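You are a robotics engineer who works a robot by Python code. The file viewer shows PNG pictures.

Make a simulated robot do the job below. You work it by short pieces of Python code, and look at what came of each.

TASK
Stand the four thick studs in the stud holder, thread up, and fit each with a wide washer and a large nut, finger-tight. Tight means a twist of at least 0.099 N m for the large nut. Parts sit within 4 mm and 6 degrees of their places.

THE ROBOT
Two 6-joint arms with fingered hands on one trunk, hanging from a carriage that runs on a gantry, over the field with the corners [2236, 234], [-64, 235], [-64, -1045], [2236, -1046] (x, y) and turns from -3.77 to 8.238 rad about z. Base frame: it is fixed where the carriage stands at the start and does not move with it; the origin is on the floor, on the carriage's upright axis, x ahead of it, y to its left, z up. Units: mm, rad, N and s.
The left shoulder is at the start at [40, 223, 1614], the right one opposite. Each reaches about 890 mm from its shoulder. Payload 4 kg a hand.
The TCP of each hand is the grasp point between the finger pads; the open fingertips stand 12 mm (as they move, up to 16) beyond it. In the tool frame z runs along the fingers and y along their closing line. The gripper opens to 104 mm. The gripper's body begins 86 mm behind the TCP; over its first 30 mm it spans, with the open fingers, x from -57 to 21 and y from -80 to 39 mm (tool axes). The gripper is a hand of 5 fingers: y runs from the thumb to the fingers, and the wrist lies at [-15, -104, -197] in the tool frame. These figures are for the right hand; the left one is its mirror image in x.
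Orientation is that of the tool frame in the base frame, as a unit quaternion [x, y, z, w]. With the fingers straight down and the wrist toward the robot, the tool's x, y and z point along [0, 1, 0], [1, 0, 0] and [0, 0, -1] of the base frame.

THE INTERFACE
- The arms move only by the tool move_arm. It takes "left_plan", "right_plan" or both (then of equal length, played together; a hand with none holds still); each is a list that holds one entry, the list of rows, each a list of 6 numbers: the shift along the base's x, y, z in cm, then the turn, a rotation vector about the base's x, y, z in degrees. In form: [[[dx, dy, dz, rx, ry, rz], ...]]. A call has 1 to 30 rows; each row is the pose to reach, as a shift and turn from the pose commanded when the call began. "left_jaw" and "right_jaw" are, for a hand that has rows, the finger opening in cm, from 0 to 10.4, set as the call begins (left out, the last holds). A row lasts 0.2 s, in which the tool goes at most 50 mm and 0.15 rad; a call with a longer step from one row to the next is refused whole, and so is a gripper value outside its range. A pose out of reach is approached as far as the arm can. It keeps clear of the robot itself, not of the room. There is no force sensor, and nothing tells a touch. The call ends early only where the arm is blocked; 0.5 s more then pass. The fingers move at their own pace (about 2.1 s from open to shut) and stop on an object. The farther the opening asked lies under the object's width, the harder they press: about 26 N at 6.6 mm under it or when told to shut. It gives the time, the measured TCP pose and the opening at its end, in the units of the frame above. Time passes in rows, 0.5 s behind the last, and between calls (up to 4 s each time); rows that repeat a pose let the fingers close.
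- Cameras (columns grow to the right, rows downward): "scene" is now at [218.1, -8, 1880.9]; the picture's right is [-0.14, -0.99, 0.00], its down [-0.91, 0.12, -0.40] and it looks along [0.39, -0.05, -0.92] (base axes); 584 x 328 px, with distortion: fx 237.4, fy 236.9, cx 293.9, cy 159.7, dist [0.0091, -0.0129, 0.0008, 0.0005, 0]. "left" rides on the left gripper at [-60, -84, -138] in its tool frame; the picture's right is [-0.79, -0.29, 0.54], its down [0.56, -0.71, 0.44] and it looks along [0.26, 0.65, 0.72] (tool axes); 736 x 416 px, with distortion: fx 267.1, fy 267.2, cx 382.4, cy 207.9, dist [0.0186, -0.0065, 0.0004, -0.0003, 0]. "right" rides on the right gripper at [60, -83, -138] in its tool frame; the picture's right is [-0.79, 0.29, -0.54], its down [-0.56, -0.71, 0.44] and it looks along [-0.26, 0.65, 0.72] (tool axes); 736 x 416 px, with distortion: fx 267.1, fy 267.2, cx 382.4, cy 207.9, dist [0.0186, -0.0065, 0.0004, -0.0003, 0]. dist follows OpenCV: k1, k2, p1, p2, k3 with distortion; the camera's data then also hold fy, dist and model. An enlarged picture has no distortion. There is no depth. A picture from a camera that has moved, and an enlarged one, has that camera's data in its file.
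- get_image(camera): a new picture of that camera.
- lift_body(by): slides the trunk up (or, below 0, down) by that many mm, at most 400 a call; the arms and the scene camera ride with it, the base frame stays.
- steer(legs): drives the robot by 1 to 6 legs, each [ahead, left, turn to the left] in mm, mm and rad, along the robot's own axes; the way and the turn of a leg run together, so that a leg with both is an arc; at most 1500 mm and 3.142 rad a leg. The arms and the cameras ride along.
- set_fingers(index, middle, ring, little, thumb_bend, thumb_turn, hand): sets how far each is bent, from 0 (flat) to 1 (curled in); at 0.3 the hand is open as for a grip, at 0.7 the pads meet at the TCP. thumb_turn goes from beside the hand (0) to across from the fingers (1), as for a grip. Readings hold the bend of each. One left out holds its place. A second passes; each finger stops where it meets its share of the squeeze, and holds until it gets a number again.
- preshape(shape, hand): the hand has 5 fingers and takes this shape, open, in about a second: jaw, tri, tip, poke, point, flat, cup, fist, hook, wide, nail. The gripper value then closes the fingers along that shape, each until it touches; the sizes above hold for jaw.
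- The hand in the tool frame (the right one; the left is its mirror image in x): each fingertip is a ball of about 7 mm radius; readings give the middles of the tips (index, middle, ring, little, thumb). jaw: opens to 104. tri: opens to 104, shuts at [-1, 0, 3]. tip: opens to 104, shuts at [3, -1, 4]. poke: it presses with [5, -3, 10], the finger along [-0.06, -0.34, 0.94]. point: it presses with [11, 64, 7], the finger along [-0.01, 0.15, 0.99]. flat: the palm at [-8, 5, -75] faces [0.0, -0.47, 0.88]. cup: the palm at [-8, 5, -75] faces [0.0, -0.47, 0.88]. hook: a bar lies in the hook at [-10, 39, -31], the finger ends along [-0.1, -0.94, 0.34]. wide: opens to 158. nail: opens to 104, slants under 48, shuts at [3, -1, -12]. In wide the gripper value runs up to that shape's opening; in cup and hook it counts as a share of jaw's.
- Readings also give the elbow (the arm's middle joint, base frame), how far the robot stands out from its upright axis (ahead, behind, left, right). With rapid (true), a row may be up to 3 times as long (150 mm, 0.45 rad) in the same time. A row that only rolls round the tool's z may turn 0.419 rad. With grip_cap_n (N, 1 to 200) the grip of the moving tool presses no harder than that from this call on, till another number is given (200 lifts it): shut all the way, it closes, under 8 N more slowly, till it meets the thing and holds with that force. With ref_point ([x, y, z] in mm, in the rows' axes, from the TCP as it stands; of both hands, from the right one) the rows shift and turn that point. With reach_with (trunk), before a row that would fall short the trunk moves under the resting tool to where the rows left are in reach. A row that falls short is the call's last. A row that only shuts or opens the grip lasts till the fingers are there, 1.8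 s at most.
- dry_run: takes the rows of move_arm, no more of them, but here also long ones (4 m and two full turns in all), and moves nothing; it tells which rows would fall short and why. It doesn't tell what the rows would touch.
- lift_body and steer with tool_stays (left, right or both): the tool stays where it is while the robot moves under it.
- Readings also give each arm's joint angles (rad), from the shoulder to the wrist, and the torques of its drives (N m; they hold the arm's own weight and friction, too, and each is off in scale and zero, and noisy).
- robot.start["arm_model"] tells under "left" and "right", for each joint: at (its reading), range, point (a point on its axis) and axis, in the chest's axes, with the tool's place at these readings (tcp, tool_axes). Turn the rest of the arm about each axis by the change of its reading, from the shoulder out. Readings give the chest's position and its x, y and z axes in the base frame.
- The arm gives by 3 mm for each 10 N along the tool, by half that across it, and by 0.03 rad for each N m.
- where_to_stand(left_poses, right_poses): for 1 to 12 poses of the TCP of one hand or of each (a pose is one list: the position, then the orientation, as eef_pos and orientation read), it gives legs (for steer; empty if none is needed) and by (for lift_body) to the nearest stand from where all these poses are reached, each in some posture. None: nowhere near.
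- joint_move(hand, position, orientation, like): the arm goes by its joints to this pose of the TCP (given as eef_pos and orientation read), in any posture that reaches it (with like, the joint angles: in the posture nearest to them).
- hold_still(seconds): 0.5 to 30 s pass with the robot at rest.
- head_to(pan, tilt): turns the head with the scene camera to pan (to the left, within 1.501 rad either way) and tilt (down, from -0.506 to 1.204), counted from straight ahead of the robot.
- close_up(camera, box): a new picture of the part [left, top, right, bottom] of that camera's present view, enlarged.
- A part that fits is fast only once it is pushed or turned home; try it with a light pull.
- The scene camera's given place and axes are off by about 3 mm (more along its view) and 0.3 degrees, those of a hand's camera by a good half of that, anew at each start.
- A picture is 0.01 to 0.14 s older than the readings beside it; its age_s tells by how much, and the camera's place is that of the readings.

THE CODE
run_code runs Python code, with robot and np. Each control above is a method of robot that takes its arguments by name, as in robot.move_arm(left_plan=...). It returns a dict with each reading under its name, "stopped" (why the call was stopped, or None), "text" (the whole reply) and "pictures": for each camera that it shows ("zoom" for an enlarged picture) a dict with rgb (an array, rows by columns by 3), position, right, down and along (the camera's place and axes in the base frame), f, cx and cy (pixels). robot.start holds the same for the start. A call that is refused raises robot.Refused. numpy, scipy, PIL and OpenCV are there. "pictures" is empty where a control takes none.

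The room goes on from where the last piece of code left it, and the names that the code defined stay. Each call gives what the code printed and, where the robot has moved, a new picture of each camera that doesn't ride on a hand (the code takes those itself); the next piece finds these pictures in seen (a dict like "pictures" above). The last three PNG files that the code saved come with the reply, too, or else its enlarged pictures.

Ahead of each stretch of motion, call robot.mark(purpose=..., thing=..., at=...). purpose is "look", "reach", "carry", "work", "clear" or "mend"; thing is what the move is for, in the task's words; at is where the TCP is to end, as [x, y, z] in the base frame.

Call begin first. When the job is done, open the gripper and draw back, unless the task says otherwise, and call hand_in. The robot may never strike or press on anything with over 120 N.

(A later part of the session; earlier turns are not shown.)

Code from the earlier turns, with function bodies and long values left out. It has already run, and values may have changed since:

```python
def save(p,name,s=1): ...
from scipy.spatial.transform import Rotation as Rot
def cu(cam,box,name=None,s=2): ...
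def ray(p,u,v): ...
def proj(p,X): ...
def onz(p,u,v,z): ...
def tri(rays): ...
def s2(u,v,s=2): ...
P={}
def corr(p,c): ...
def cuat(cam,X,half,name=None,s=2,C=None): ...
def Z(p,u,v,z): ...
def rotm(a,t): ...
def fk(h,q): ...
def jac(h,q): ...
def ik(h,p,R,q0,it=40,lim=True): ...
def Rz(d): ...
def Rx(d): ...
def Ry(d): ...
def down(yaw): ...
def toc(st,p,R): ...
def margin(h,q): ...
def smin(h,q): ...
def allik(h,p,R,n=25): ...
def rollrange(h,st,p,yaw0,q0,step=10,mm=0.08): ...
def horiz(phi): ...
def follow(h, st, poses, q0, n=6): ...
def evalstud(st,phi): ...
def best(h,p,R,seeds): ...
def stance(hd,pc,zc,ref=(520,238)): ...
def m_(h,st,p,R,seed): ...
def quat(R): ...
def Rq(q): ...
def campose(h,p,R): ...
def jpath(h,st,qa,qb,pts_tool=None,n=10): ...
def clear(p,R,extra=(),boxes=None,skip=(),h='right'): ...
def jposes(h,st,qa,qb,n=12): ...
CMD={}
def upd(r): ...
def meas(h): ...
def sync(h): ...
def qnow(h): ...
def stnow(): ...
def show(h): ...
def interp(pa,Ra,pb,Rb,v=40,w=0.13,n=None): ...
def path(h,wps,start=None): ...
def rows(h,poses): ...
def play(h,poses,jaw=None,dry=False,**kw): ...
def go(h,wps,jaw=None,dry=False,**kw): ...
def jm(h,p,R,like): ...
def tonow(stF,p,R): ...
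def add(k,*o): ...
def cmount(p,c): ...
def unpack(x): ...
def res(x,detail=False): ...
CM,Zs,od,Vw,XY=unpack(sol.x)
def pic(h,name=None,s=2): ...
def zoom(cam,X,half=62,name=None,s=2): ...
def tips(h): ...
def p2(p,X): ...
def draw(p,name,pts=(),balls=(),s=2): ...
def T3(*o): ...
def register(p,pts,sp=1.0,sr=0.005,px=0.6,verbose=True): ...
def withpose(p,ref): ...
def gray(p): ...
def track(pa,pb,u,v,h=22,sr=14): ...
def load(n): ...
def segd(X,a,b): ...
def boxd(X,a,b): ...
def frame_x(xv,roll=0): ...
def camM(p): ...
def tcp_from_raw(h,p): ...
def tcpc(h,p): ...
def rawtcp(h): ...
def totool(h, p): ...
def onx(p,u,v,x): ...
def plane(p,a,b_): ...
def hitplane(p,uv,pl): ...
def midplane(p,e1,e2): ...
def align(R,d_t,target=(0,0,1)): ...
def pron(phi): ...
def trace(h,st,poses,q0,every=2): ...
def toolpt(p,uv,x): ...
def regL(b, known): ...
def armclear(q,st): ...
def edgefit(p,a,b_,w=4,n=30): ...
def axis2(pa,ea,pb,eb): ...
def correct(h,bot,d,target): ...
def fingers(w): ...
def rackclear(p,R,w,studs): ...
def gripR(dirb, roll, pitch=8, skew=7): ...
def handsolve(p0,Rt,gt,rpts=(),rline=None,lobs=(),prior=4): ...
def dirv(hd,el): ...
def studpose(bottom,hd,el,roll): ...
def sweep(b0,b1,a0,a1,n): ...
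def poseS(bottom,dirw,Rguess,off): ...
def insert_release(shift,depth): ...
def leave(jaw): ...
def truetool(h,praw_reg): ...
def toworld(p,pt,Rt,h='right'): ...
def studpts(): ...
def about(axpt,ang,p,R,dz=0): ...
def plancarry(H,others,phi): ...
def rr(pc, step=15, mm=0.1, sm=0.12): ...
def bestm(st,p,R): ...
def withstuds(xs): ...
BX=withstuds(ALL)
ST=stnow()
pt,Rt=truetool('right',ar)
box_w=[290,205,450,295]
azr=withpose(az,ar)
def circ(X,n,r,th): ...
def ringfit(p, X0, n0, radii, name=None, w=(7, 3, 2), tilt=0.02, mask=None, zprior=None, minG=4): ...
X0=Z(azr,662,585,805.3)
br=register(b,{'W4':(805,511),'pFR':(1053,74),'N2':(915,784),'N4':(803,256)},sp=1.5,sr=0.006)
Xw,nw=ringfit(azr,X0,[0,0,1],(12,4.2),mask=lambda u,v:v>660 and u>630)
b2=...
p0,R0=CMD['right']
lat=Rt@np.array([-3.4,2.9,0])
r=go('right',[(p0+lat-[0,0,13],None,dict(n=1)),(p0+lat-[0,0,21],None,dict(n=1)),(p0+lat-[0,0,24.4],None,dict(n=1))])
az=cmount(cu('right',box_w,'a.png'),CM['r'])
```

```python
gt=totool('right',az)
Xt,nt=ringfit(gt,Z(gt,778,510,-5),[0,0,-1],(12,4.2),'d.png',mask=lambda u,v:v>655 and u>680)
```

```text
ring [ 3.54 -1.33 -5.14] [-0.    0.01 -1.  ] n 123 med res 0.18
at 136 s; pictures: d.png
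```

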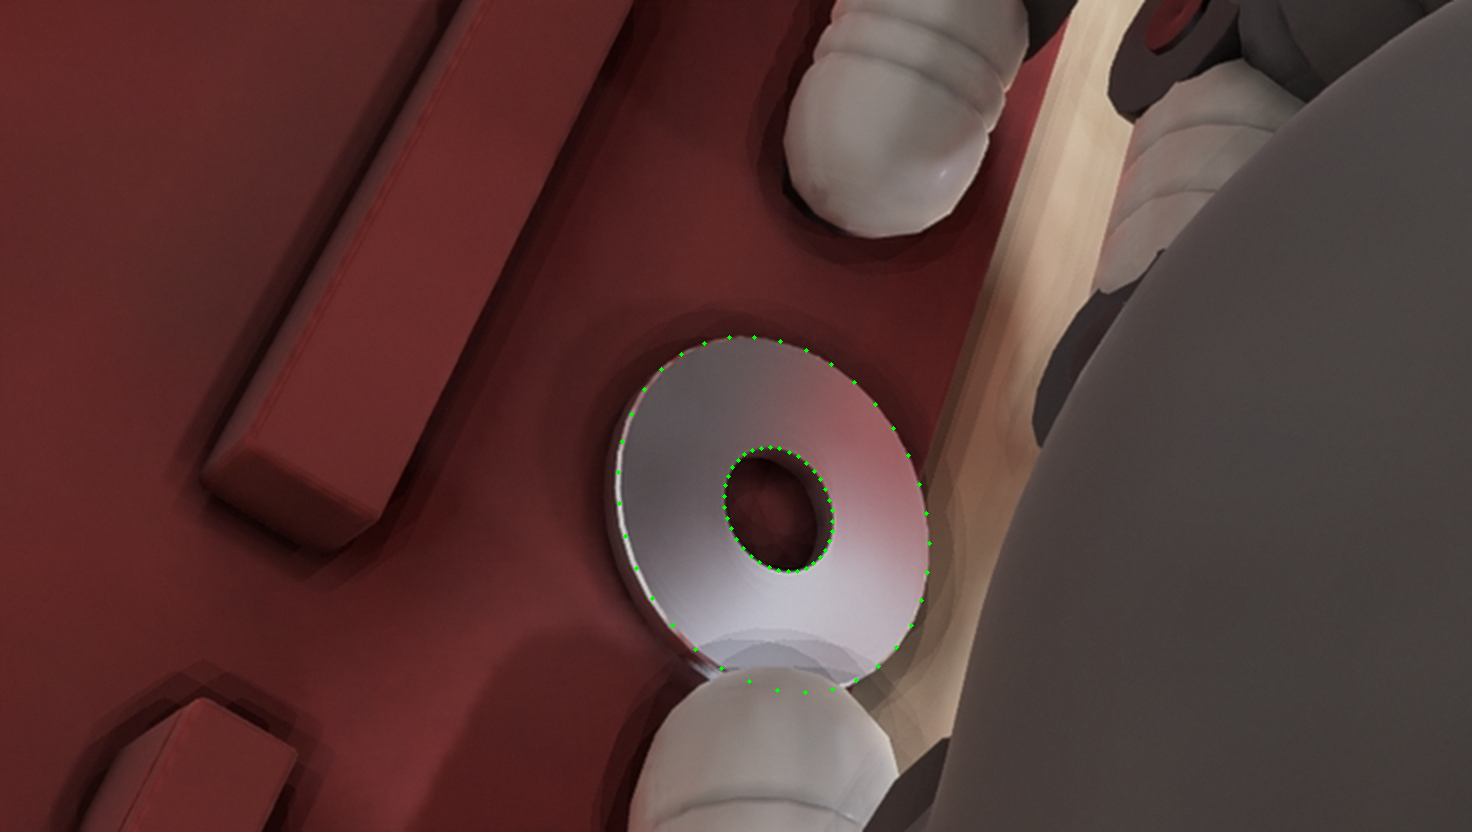

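```python
p0,R0=CMD['right']; p1=p0-[0,0,0.7]
r=play('right',[(p1,R0),(p1,R0)],jaw=0,grip_cap_n=5); print(r['right_fingertips'])
az=cmount(cu('right',box_w,'d.png'),CM['r'])
robot.mark(purpose='carry',thing='wide washer to a thick stud',at=[644,51,892])
r=go('right',[(p1+[0,0,16],None,dict(n=2))]); print(r['right_fingertips'])
az=cmount(cu('right',box_w,'a.png'),CM['r']); b=zoom('left',P['W4']+[0,0,15],40,'b.png')
```

```text
t=137.8 right p=[628.4 169.7 800.4] w=17.8 q=[-0.04  0.03  1.41 -0.62 -1.42  1.71] err=[-0.49  0.21 -0.6 ] rot=[-0.16 -0.16 -0.16]
[[6.5, 13.4, -12.0], [-9.6, -4.1, -48.9], [-25.8, -7.5, -56.7], [-42.4, -10.1, -63.5], [1.2, -19.7, -13.0]]
t=138.7 right p=[627.8 168.8 816.9] w=16.6 q=[-0.05  0.03  1.47 -0.62 -1.46  1.68] err=[-1.09 -0.69 -0.1 ] rot=[-0.08 -0.24 -0.16]
[[6.5, 13.4, -12.0], [-10.3, -3.4, -55.8], [-26.9, -6.3, -63.4], [-42.2, -9.0, -67.9], [0.7, -18.6, -13.0]]
at 139 s; pictures: scene, d.png, a.png, b.png
```

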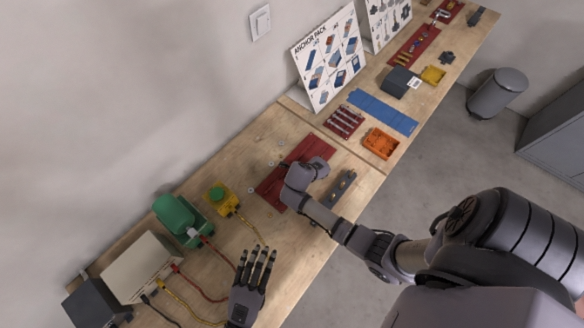

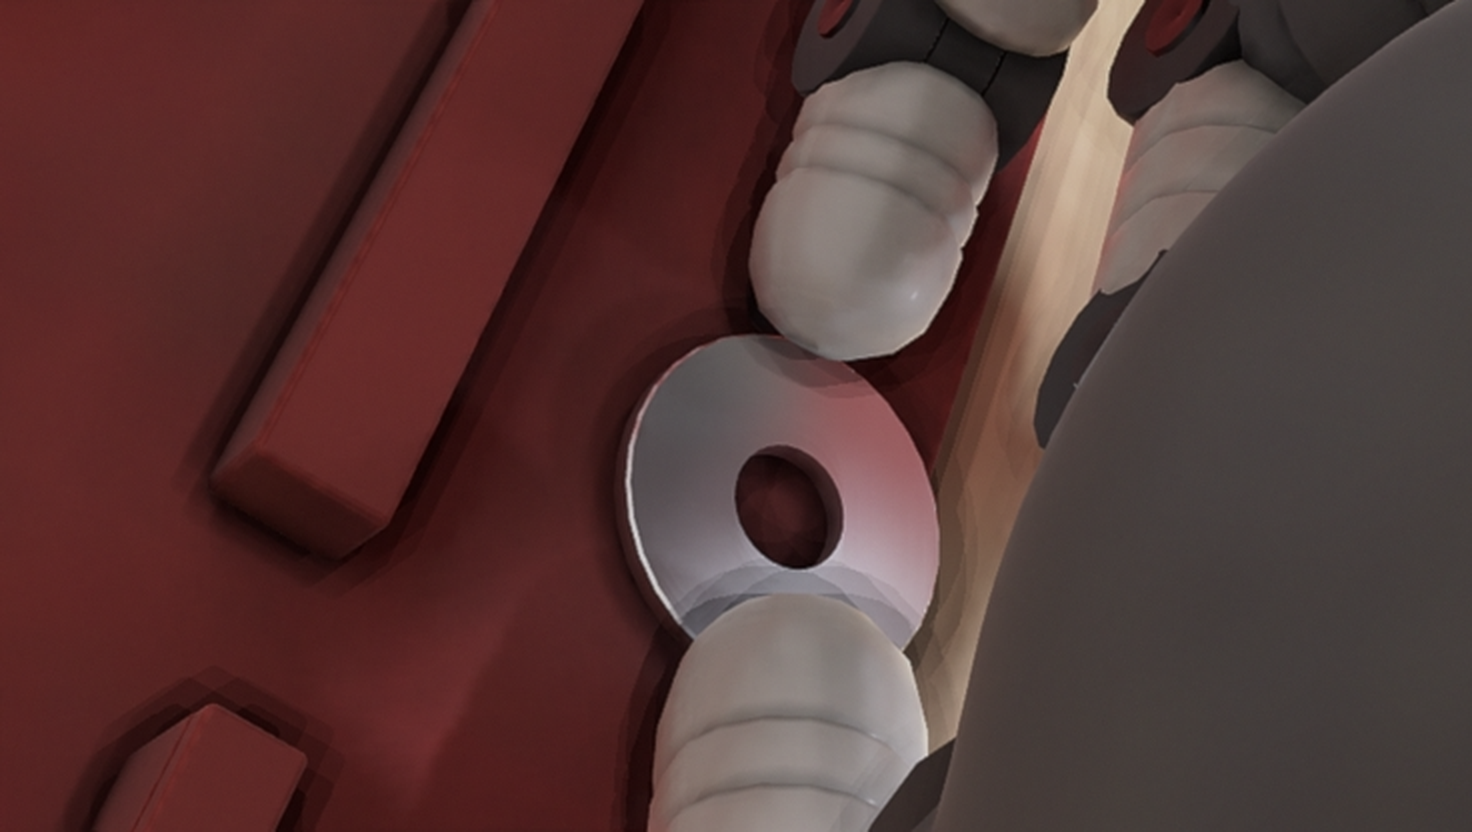

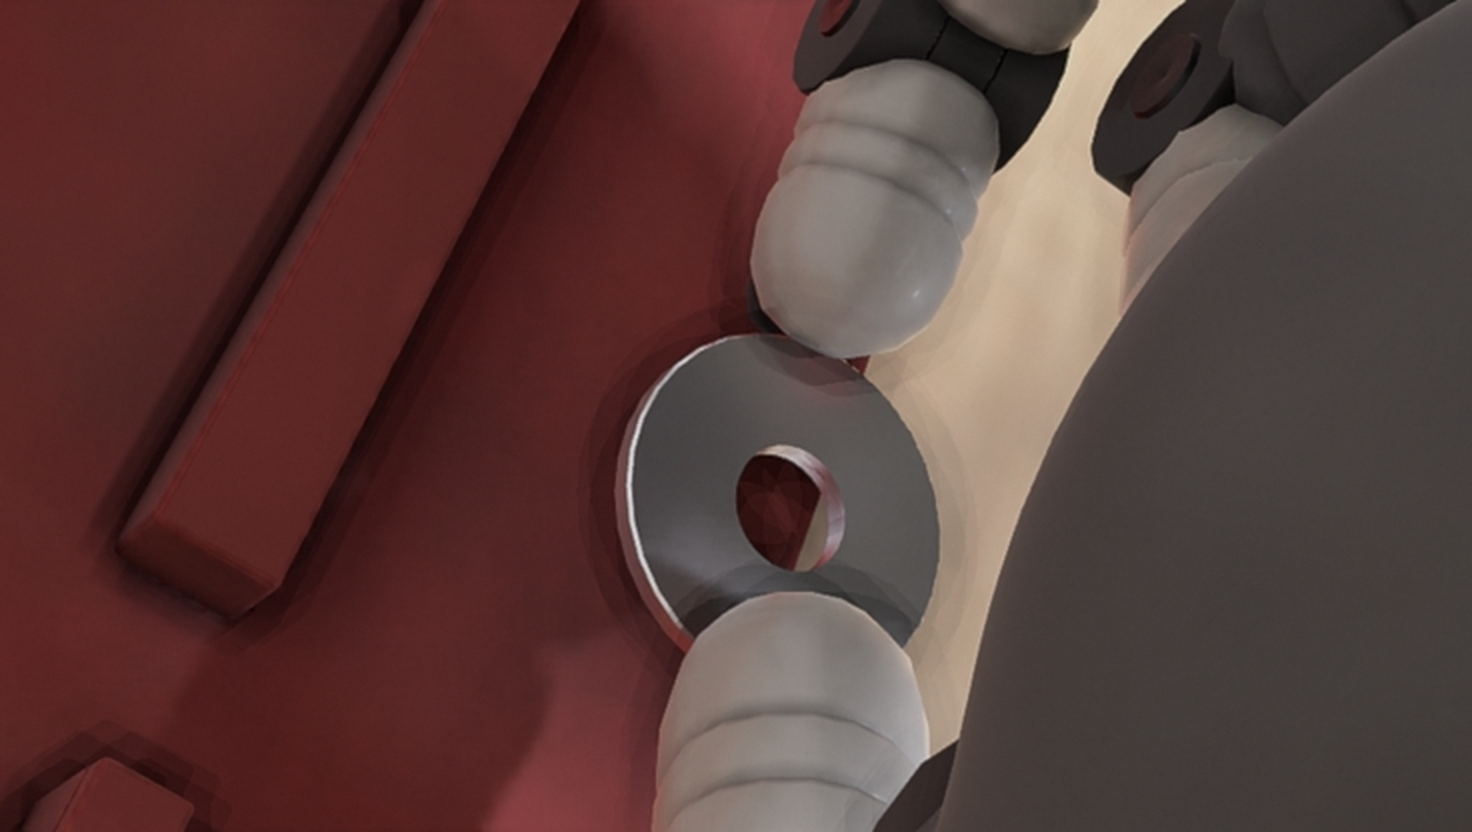

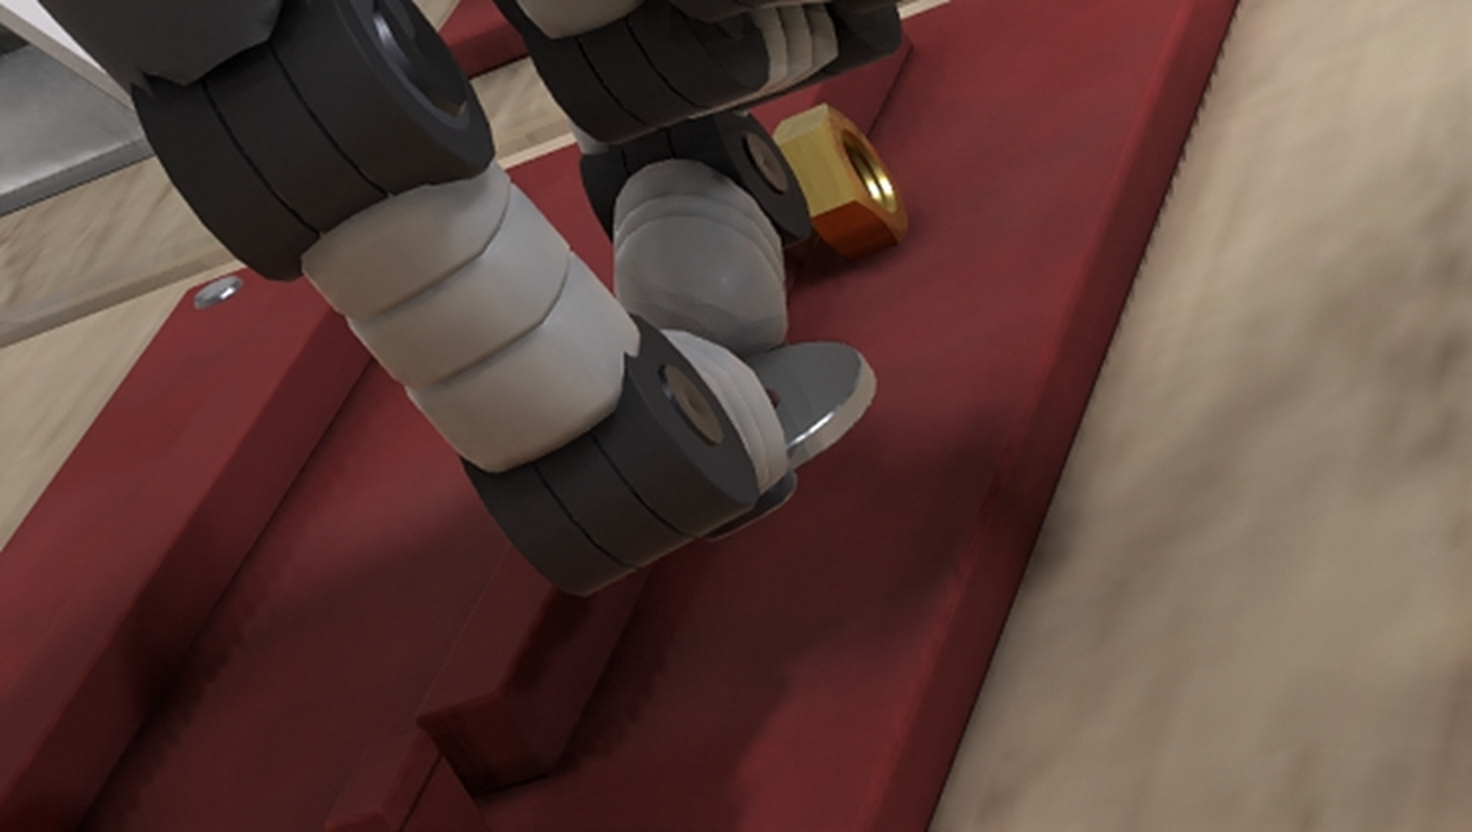

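```python
def washer_in_hand(az,u=790,v=508,name=None):
    gt=totool('right',az)
    return ringfit(gt,Z(gt,u,v,-5.3),[0,0,-1],(12,4.2),name,tilt=0.15,mask=lambda u,v:(v>585 and u>660) or (v<370 and 760<u<900))
Xt,nt=washer_in_hand(az,name='d.png')
def bez(ctrl,R0,R1,v=38,w=0.13,ease=True,n=None,rfrac=(0,1)):
    # smooth path along a Bezier curve, turning from R0 to R1; steps grow and shrink at the ends
    C=np.array(ctrl,float); from math import comb
    k=len(C)-1; tt=np.linspace(0,1,400); B=sum(comb(k,i)*((tt**i)*(1-tt)**(k-i))[:,None]*C[i] for i in range(k+1))
    L=np.r_[0,np.cumsum(np.linalg.norm(np.diff(B,axis=0),axis=1))]; rv=Rot.from_matrix(R1@R0.T).as_rotvec(); A=np.linalg.norm(rv)/(rfrac[1]-rfrac[0])
    m=max(L[-1]/v,A/w)
    if ease:
        n=n or int(np.ceil(m+1.1)); st=np.ones(n); st[0]=0.5; st[-1]=0.4
    else: n=n or int(np.ceil(m)); st=np.ones(n)
    ss=np.cumsum(st)/st.sum()
    return [(np.array([np.interp(s*L[-1],L,B[:,j]) for j in range(3)]),Rot.from_rotvec(rv*np.clip((s-rfrac[0])/(rfrac[1]-rfrac[0]),0,1)).as_matrix()@R0) for s in ss]
def check(poses,extra=(),skip=(),a=0,b=None,boxes=None):
    t=trace('right',ST,poses,qnow('right'),0)
    cl=min(clear(p,R,extra,boxes=boxes or BX,skip=skip) for p,R in poses[a:b])
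    print(len(poses),'rows; margin,smin,step',t[:3],'clear',cl); return t
P['T1']=np.array([522.5,52.65,904.2])
offW=np.array([-2.0,0,-1.0])
Rf=align(down(62),nt); pf=P['T3']+[0,0,7]-Rf@Xt-offW
p0,R0=CMD['right']
poses=bez([p0,p0+[0,0,95],pf+[-3,45,28],pf+[0,0,26],pf],R0,Rf)
wex=[(tuple(Xt+[dx,dy,1]),3) for dx,dy in((10,0),(-10,0),(0,10),(0,-10))]
check(poses,wex,a=1,b=-1); print(np.array([p for p,R in poses]).round())
```

```text
ring [ 3.01 -1.15 -5.75] [-0.03 -0.03 -1.  ] n 106 med res 0.19
10 rows; margin,smin,step (0.28, np.float64(0.227), np.float64(0.14)) clear (11.5, 'stud642', (np.float64(13.01091715664704), np.float64(-1.1477400936502054), np.float64(-4.751532618789679)))
[[629. 169. 828.]
 [630. 166. 849.]
 [631. 159. 870.]
 [633. 148. 888.]
 [636. 133. 904.]
 [639. 115. 915.]
 [643.  94. 923.]
 [646.  73. 924.]
 [648.  54. 915.]
 [648.  52. 907.]]
at 139 s; pictures: d.png
```

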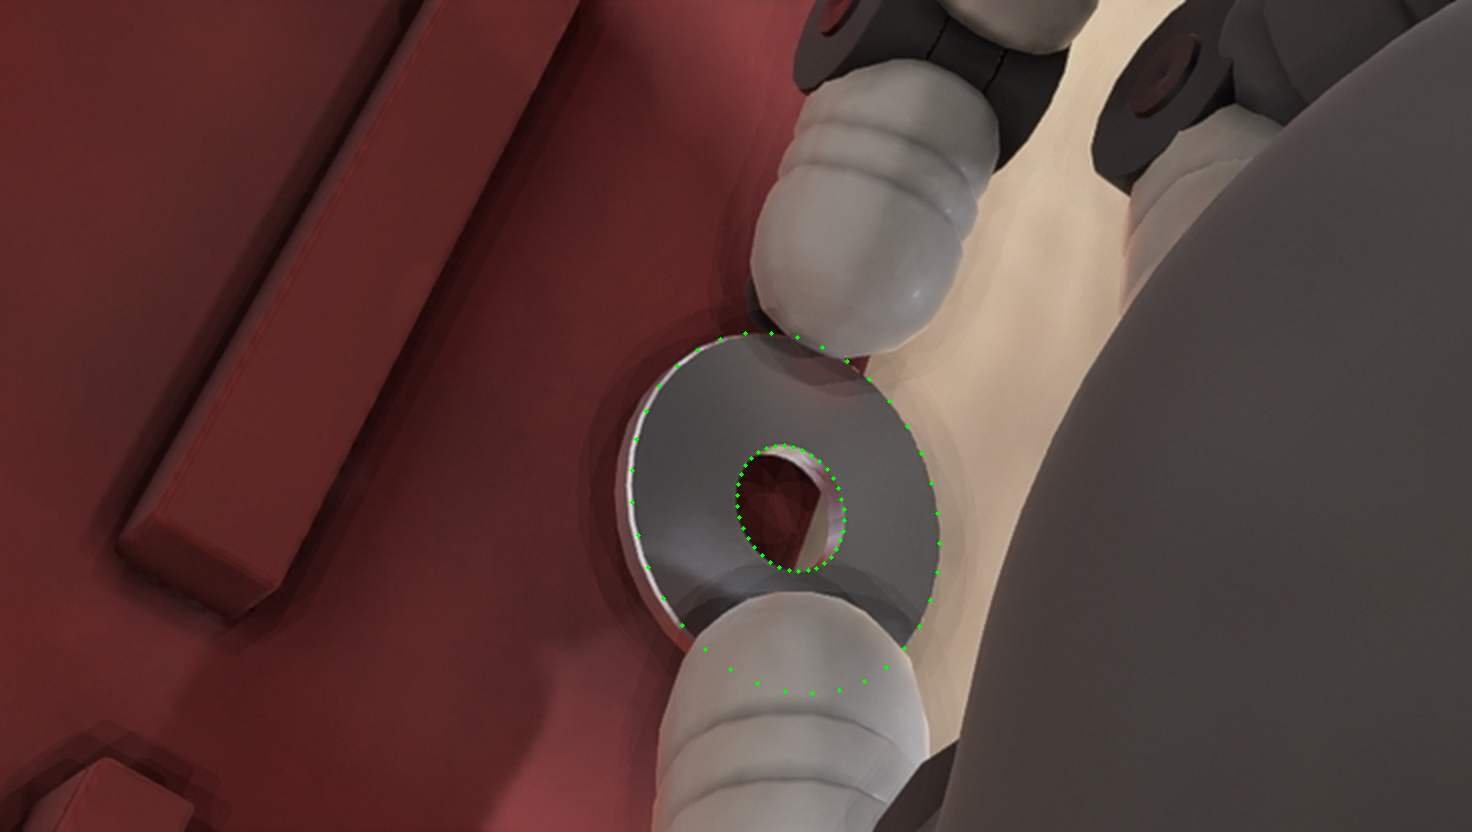

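```python
r=play('right',poses)
a=pic('right','d.png'); az=cmount(cu('right',box_w,'a.png'),CM['r']); b=zoom('left',P['T3']+[0,0,-8],50,'b.png')
```

```text
t=141.3 right p=[647.   51.7 905.5] w=16.6 q=[-0.77  0.52  2.2  -0.18 -1.01  1.02] err=[-0.98 -0.42 -1.02] rot=[ 0.18 -0.31 -0.12]
at 141 s; pictures: scene, d.png, a.png, b.png
```

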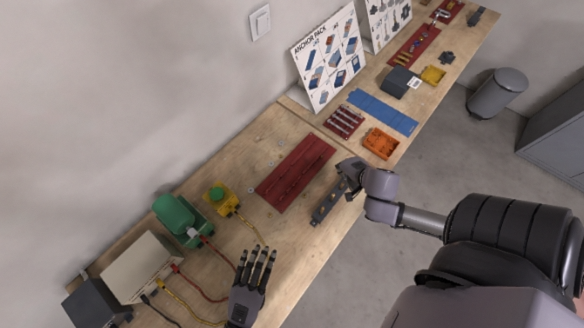

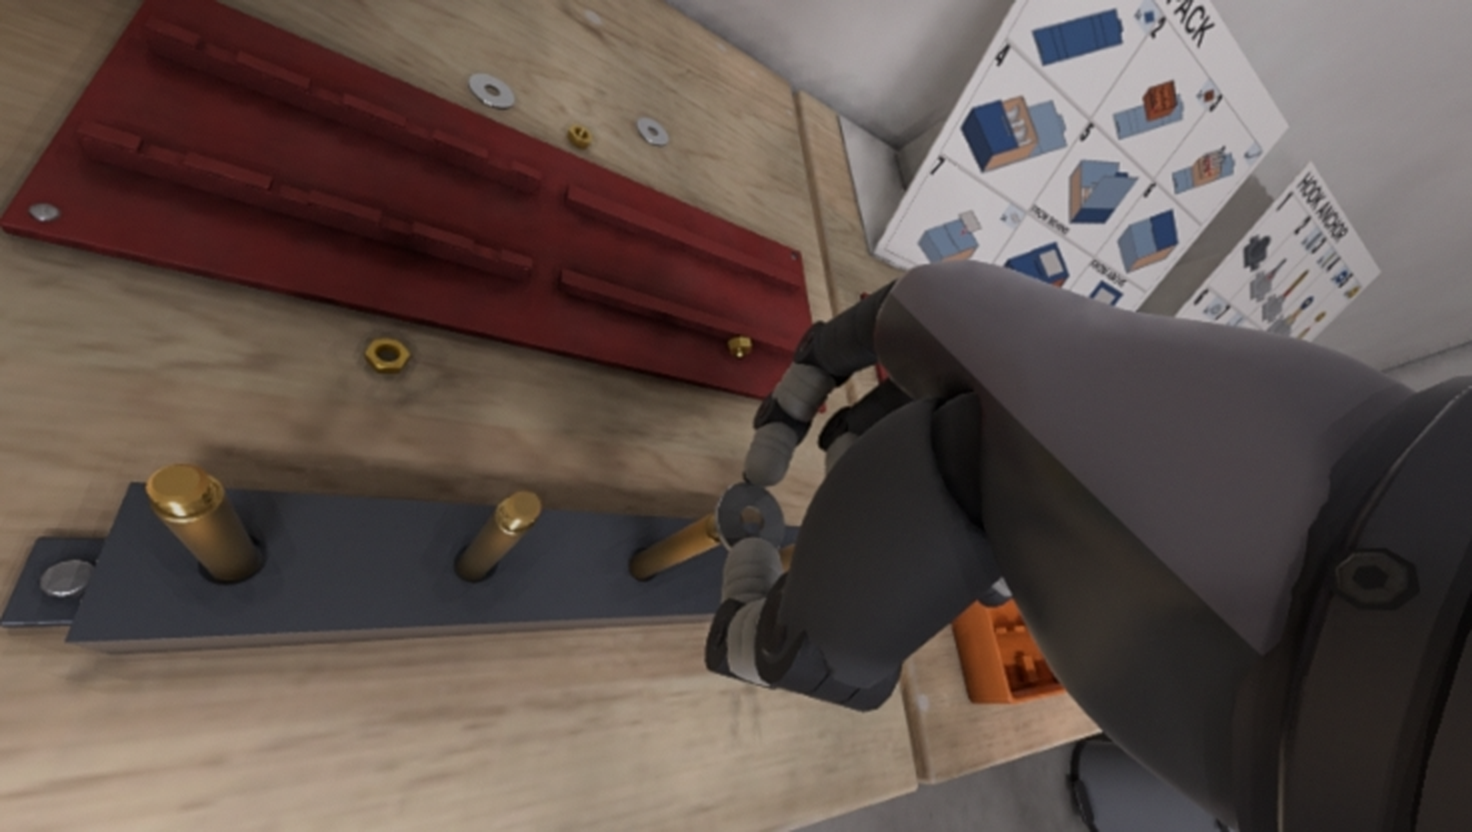

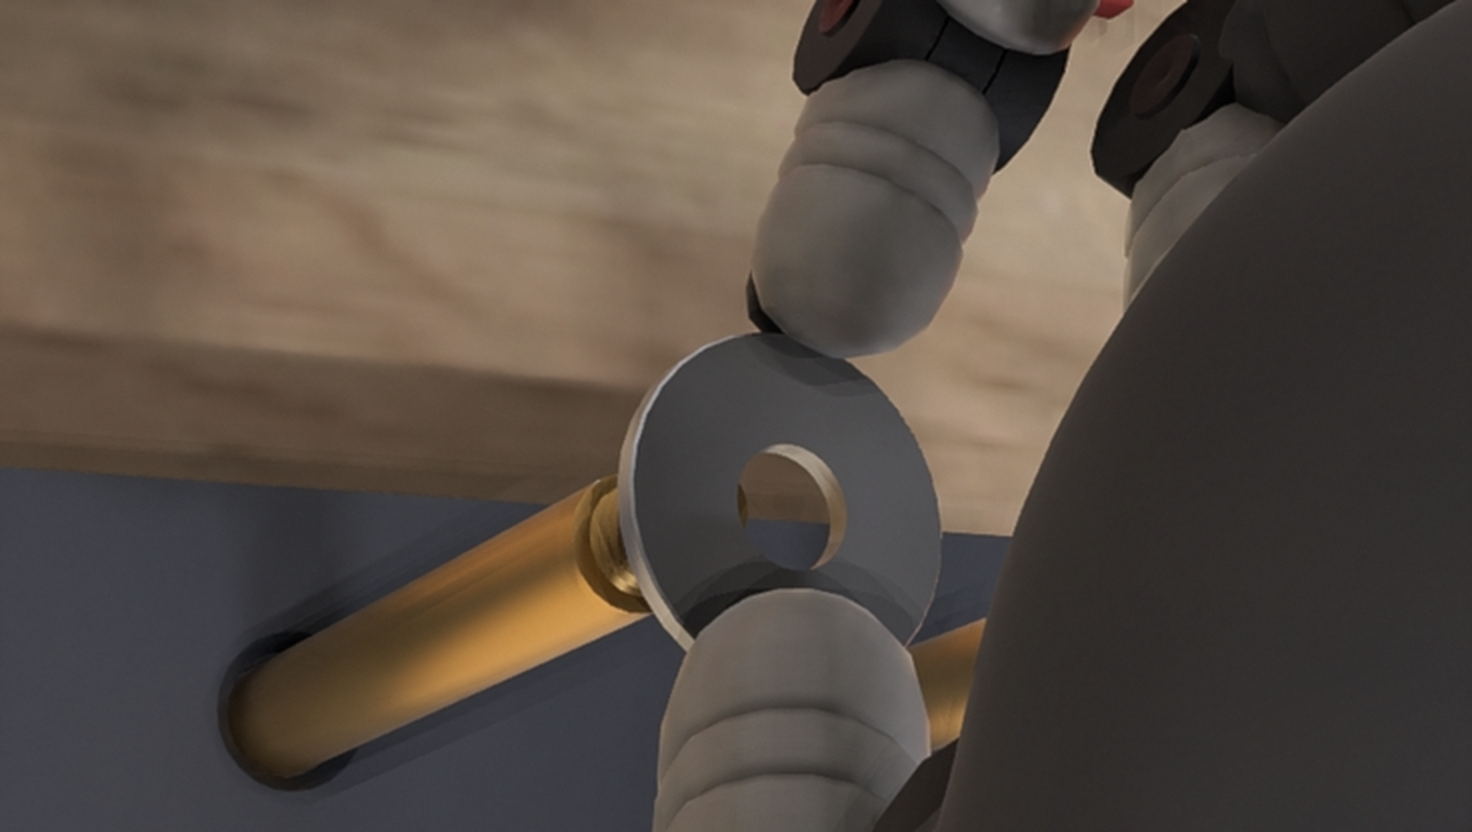

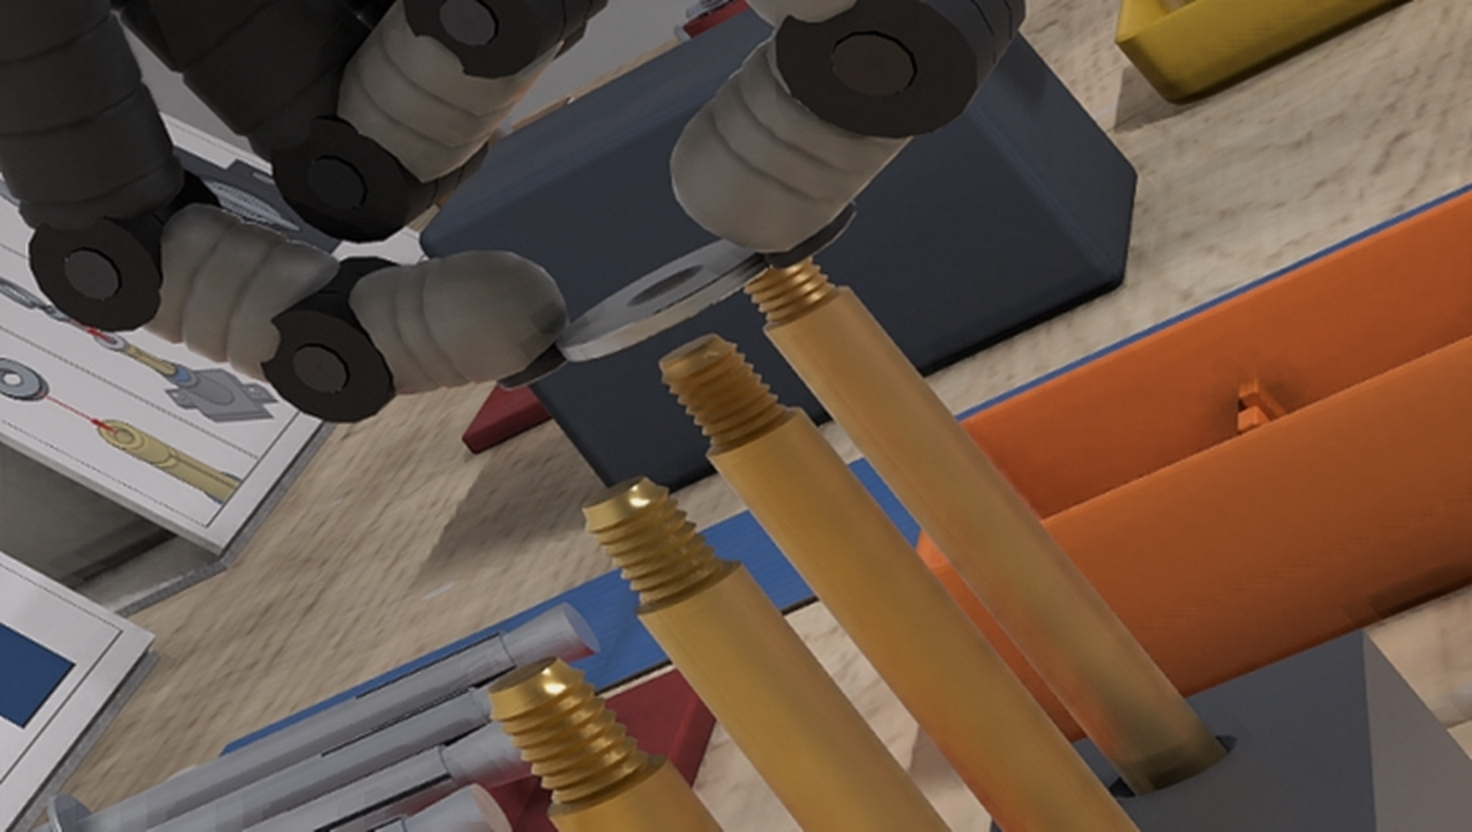

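```python
ar=register(a,{'cNL':(131,483),'cNR':(68,640),'rivN':(43,212),'W2':(492,90),'W3':(652,131),'N2':(387,351),'rivF':(794,258)},sp=3,sr=0.008)
azr=withpose(az,ar); pt,Rt=truetool('right',ar); print(pt-CMD['right'][0])
br=register(b,{'H4':(1173,766),'cFR':(1364,632),'T1':(524,676),'T2':(613,494),'T3':(689,347)},sp=1.5,sr=0.006,px=1.5)
X,d=axis2(azr,[((300,641),(580,490)),((345,755),(630,622))],br,[((720,472),(940,805)),((815,425),(1110,800))])
tip=hitplane(br,(689,347),midplane(azr,edgefit(azr,(300,641),(580,490)),edgefit(azr,(345,755),(630,622))))
print(X,np.degrees(d[:2]),X+d*(904.2-850),tip)
Xw,e=T3((azr,792,507),(br,667,286)); print(Xw,e)
Xt,nt=washer_in_hand(az); print(pt+Rt@Xt, Rt@nt)
print('shoulder',ringfit(azr,X+d*44.2,[0,0,1],(5,),'d.png',tilt=0.001,mask=lambda u,v:u>625))
```

```text
reg [ 0.86  0.8   1.39 -0.3  -0.36 -0.14] res px [ 0.3 -0.5 -0.5  0.4  0.5 -0.5 -0.4  0.1  0.1  0.2  0.2  1.  -0.4 -1. ]
[-0.03 -2.39  0.07]
reg [ 0.84 -0.36 -0.72 -0.08 -0.13  0.07] res px [-0.1  0.3 -0.8 -1.3 -0.8 -0.1  1.8 -0.7  0.   1.8]
[651.55  56.05 850.  ] [-9.93 -4.36] [642.16  51.92 903.22] [644.02  52.8  904.33]
[645.95  51.06 910.45] [0.10428982106118359, 0.10428982106110755]
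ring [ 2.31 -0.15 -4.32] [-0.02 -0.04 -1.  ] n 101 med res 0.33
[645.75  50.87 910.82] [-0.03 -0.    1.  ]
ring [643.    52.35 894.79] [0. 0. 1.] n 22 med res 0.15
shoulder (array([643.  ,  52.35, 894.79]), array([0., 0., 1.]))
at 141 s; pictures: d.png
```

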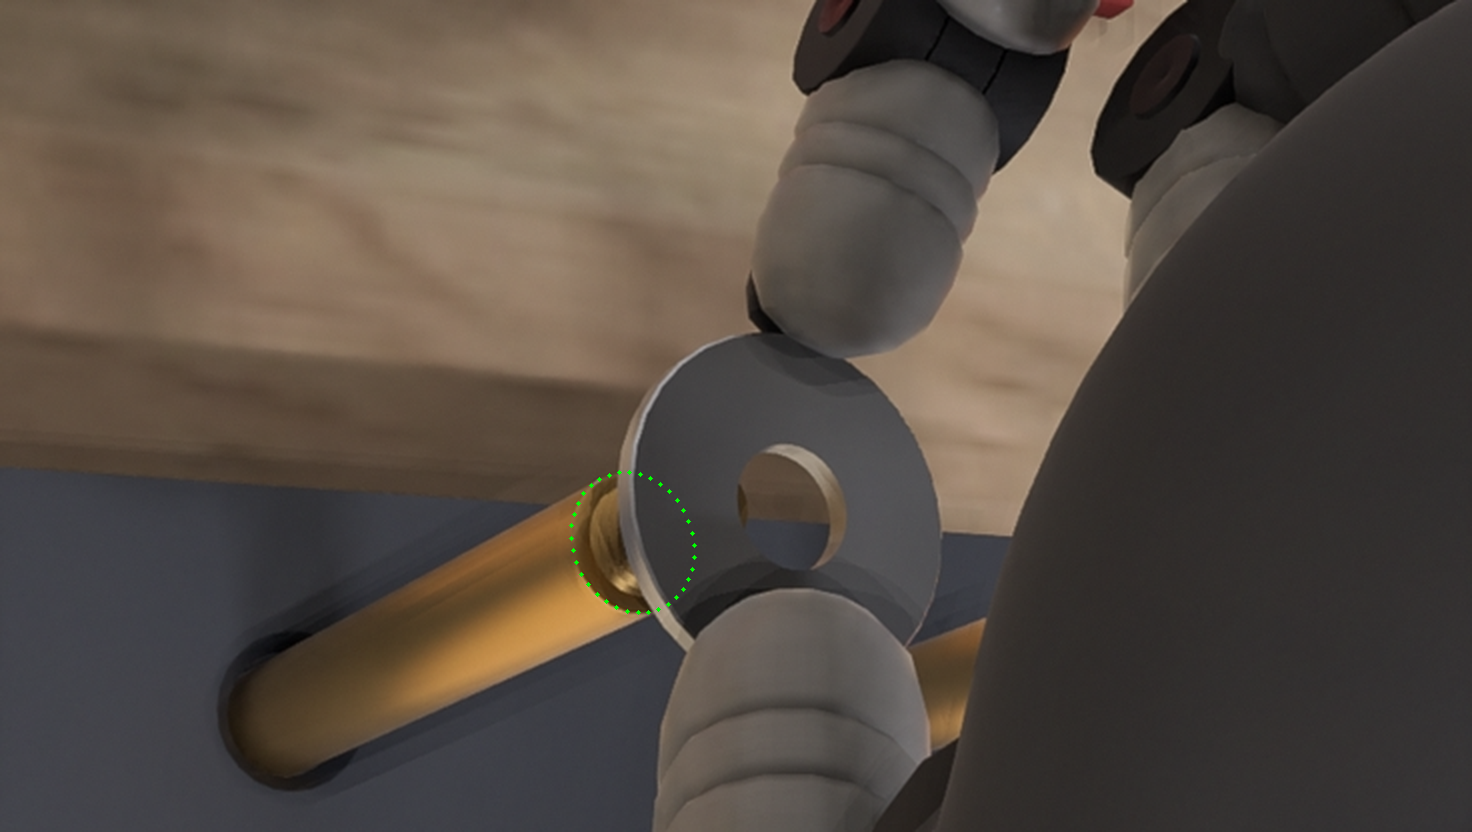

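```python
Xs,e=T3((azr,633,543),(br,752,432)); print(Xs,e)
sh=np.r_[(Xs-Xw)[:2],904.3+1.2+2-Xw[2]]; print(sh)
p0,R0=CMD['right']
r=go('right',[(p0+sh,None,dict(n=1))])
az=cmount(cu('right',box_w,'a.png'),CM['r']); b=zoom('left',P['T3']+[0,0,-8],50,'b.png')
```

```text
[643.29  52.69 894.22] [0.2871155537485926, 0.28711555374865244]
[-2.66  1.62 -2.95]
t=142.0 right p=[644.2  53.5 903.2] w=16.6 q=[-0.75  0.49  2.19 -0.18 -1.01  0.99] err=[-1.12 -0.24 -0.37] rot=[ 0.18 -0.31 -0.12]
at 142 s; pictures: scene, a.png, b.png
```

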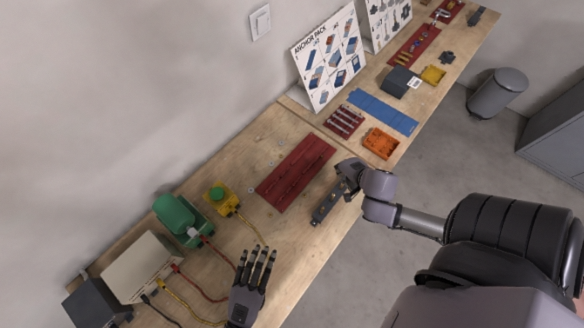

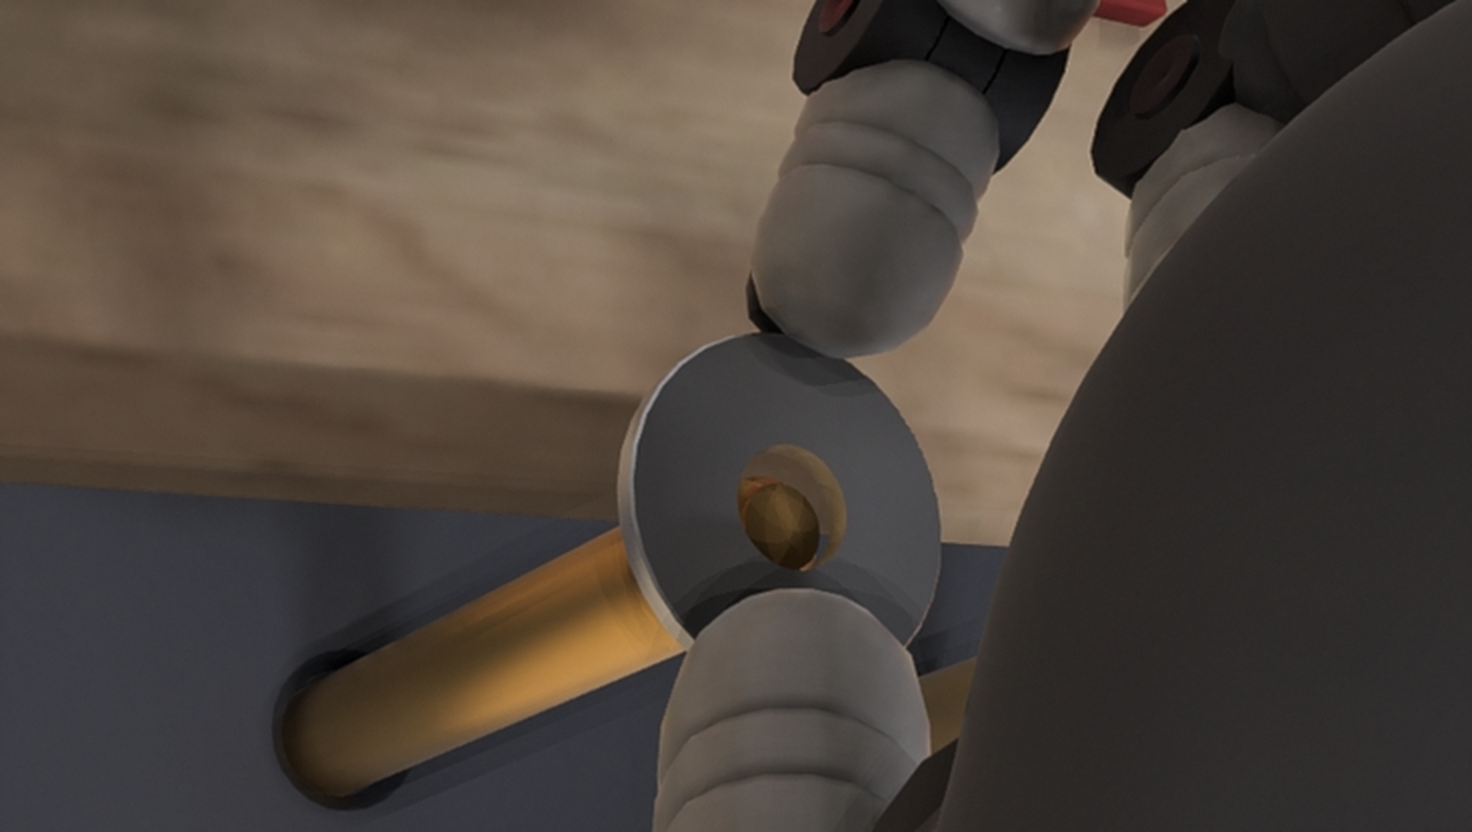

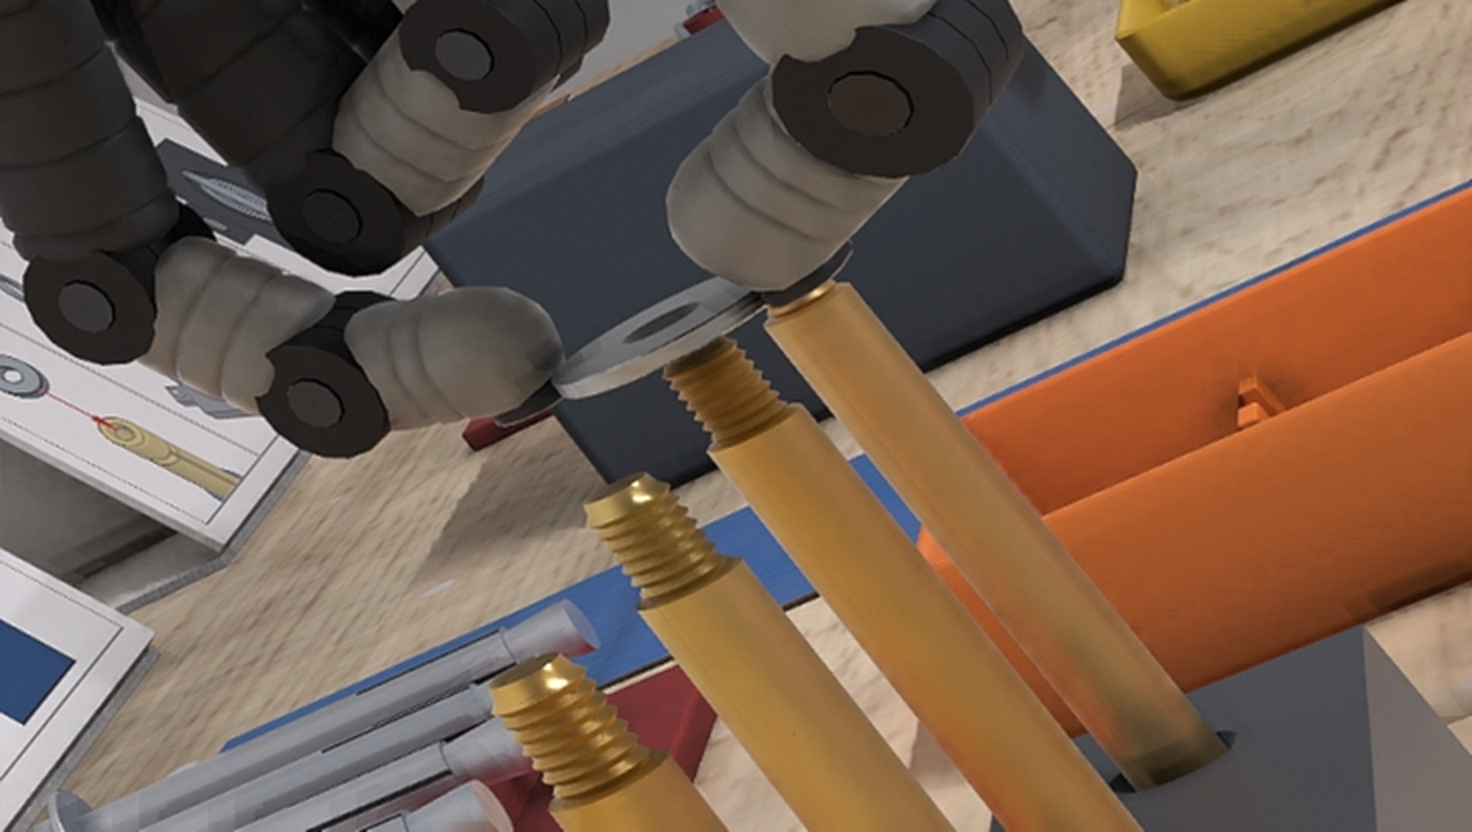

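```python
azr=toworld(az,pt+sh,Rt); br=register(b,{'H4':(1172,763),'cFR':(1365,629),'T1':(524,673),'T2':(613,491)},sp=1.5,sr=0.006,px=1.5)
Xw,e=T3((azr,792,507),(br,662,323)); Xs,e2=T3((azr,782,526),(br,690,343)); print(Xw,e,Xs,e2,Xs-Xw)
```

```text
reg [ 0.32 -0.29 -0.89 -0.02 -0.09  0.06] res px [ 0.5  0.7 -1.3 -0.9 -0.8  0.3  1.7 -0.1]
[643.25  52.97 907.52] [0.3799193083792593, 0.37991930837916893] [644.49  52.42 904.38] [0.25179827321287124, 0.2517982732128336] [ 1.23 -0.55 -3.13]
at 142 s; pictures: none, as the robot has not moved
```

```python
p0,R0=CMD['right']; lat=np.array([1.05,-0.5,0])
r=go('right',[(p0+lat-[0,0,0.6],None,dict(n=1)),(p0+lat-[0,0,4],None,dict(n=1)),(p0+lat-[0,0,10.7],None,dict(n=2))])
az=cmount(cu('right',box_w,'a.png'),CM['r']); b=zoom('left',P['T3']+[0,0,-8],50,'b.png')
```

```text
t=143.0 right p=[645.8  52.7 892.3] w=16.1 q=[-0.74  0.47  2.15 -0.19 -0.98  0.98] err=[-0.57 -0.54 -0.57] rot=[ 0.21 -0.21 -0.37]
at 143 s; pictures: scene, a.png, b.png
```

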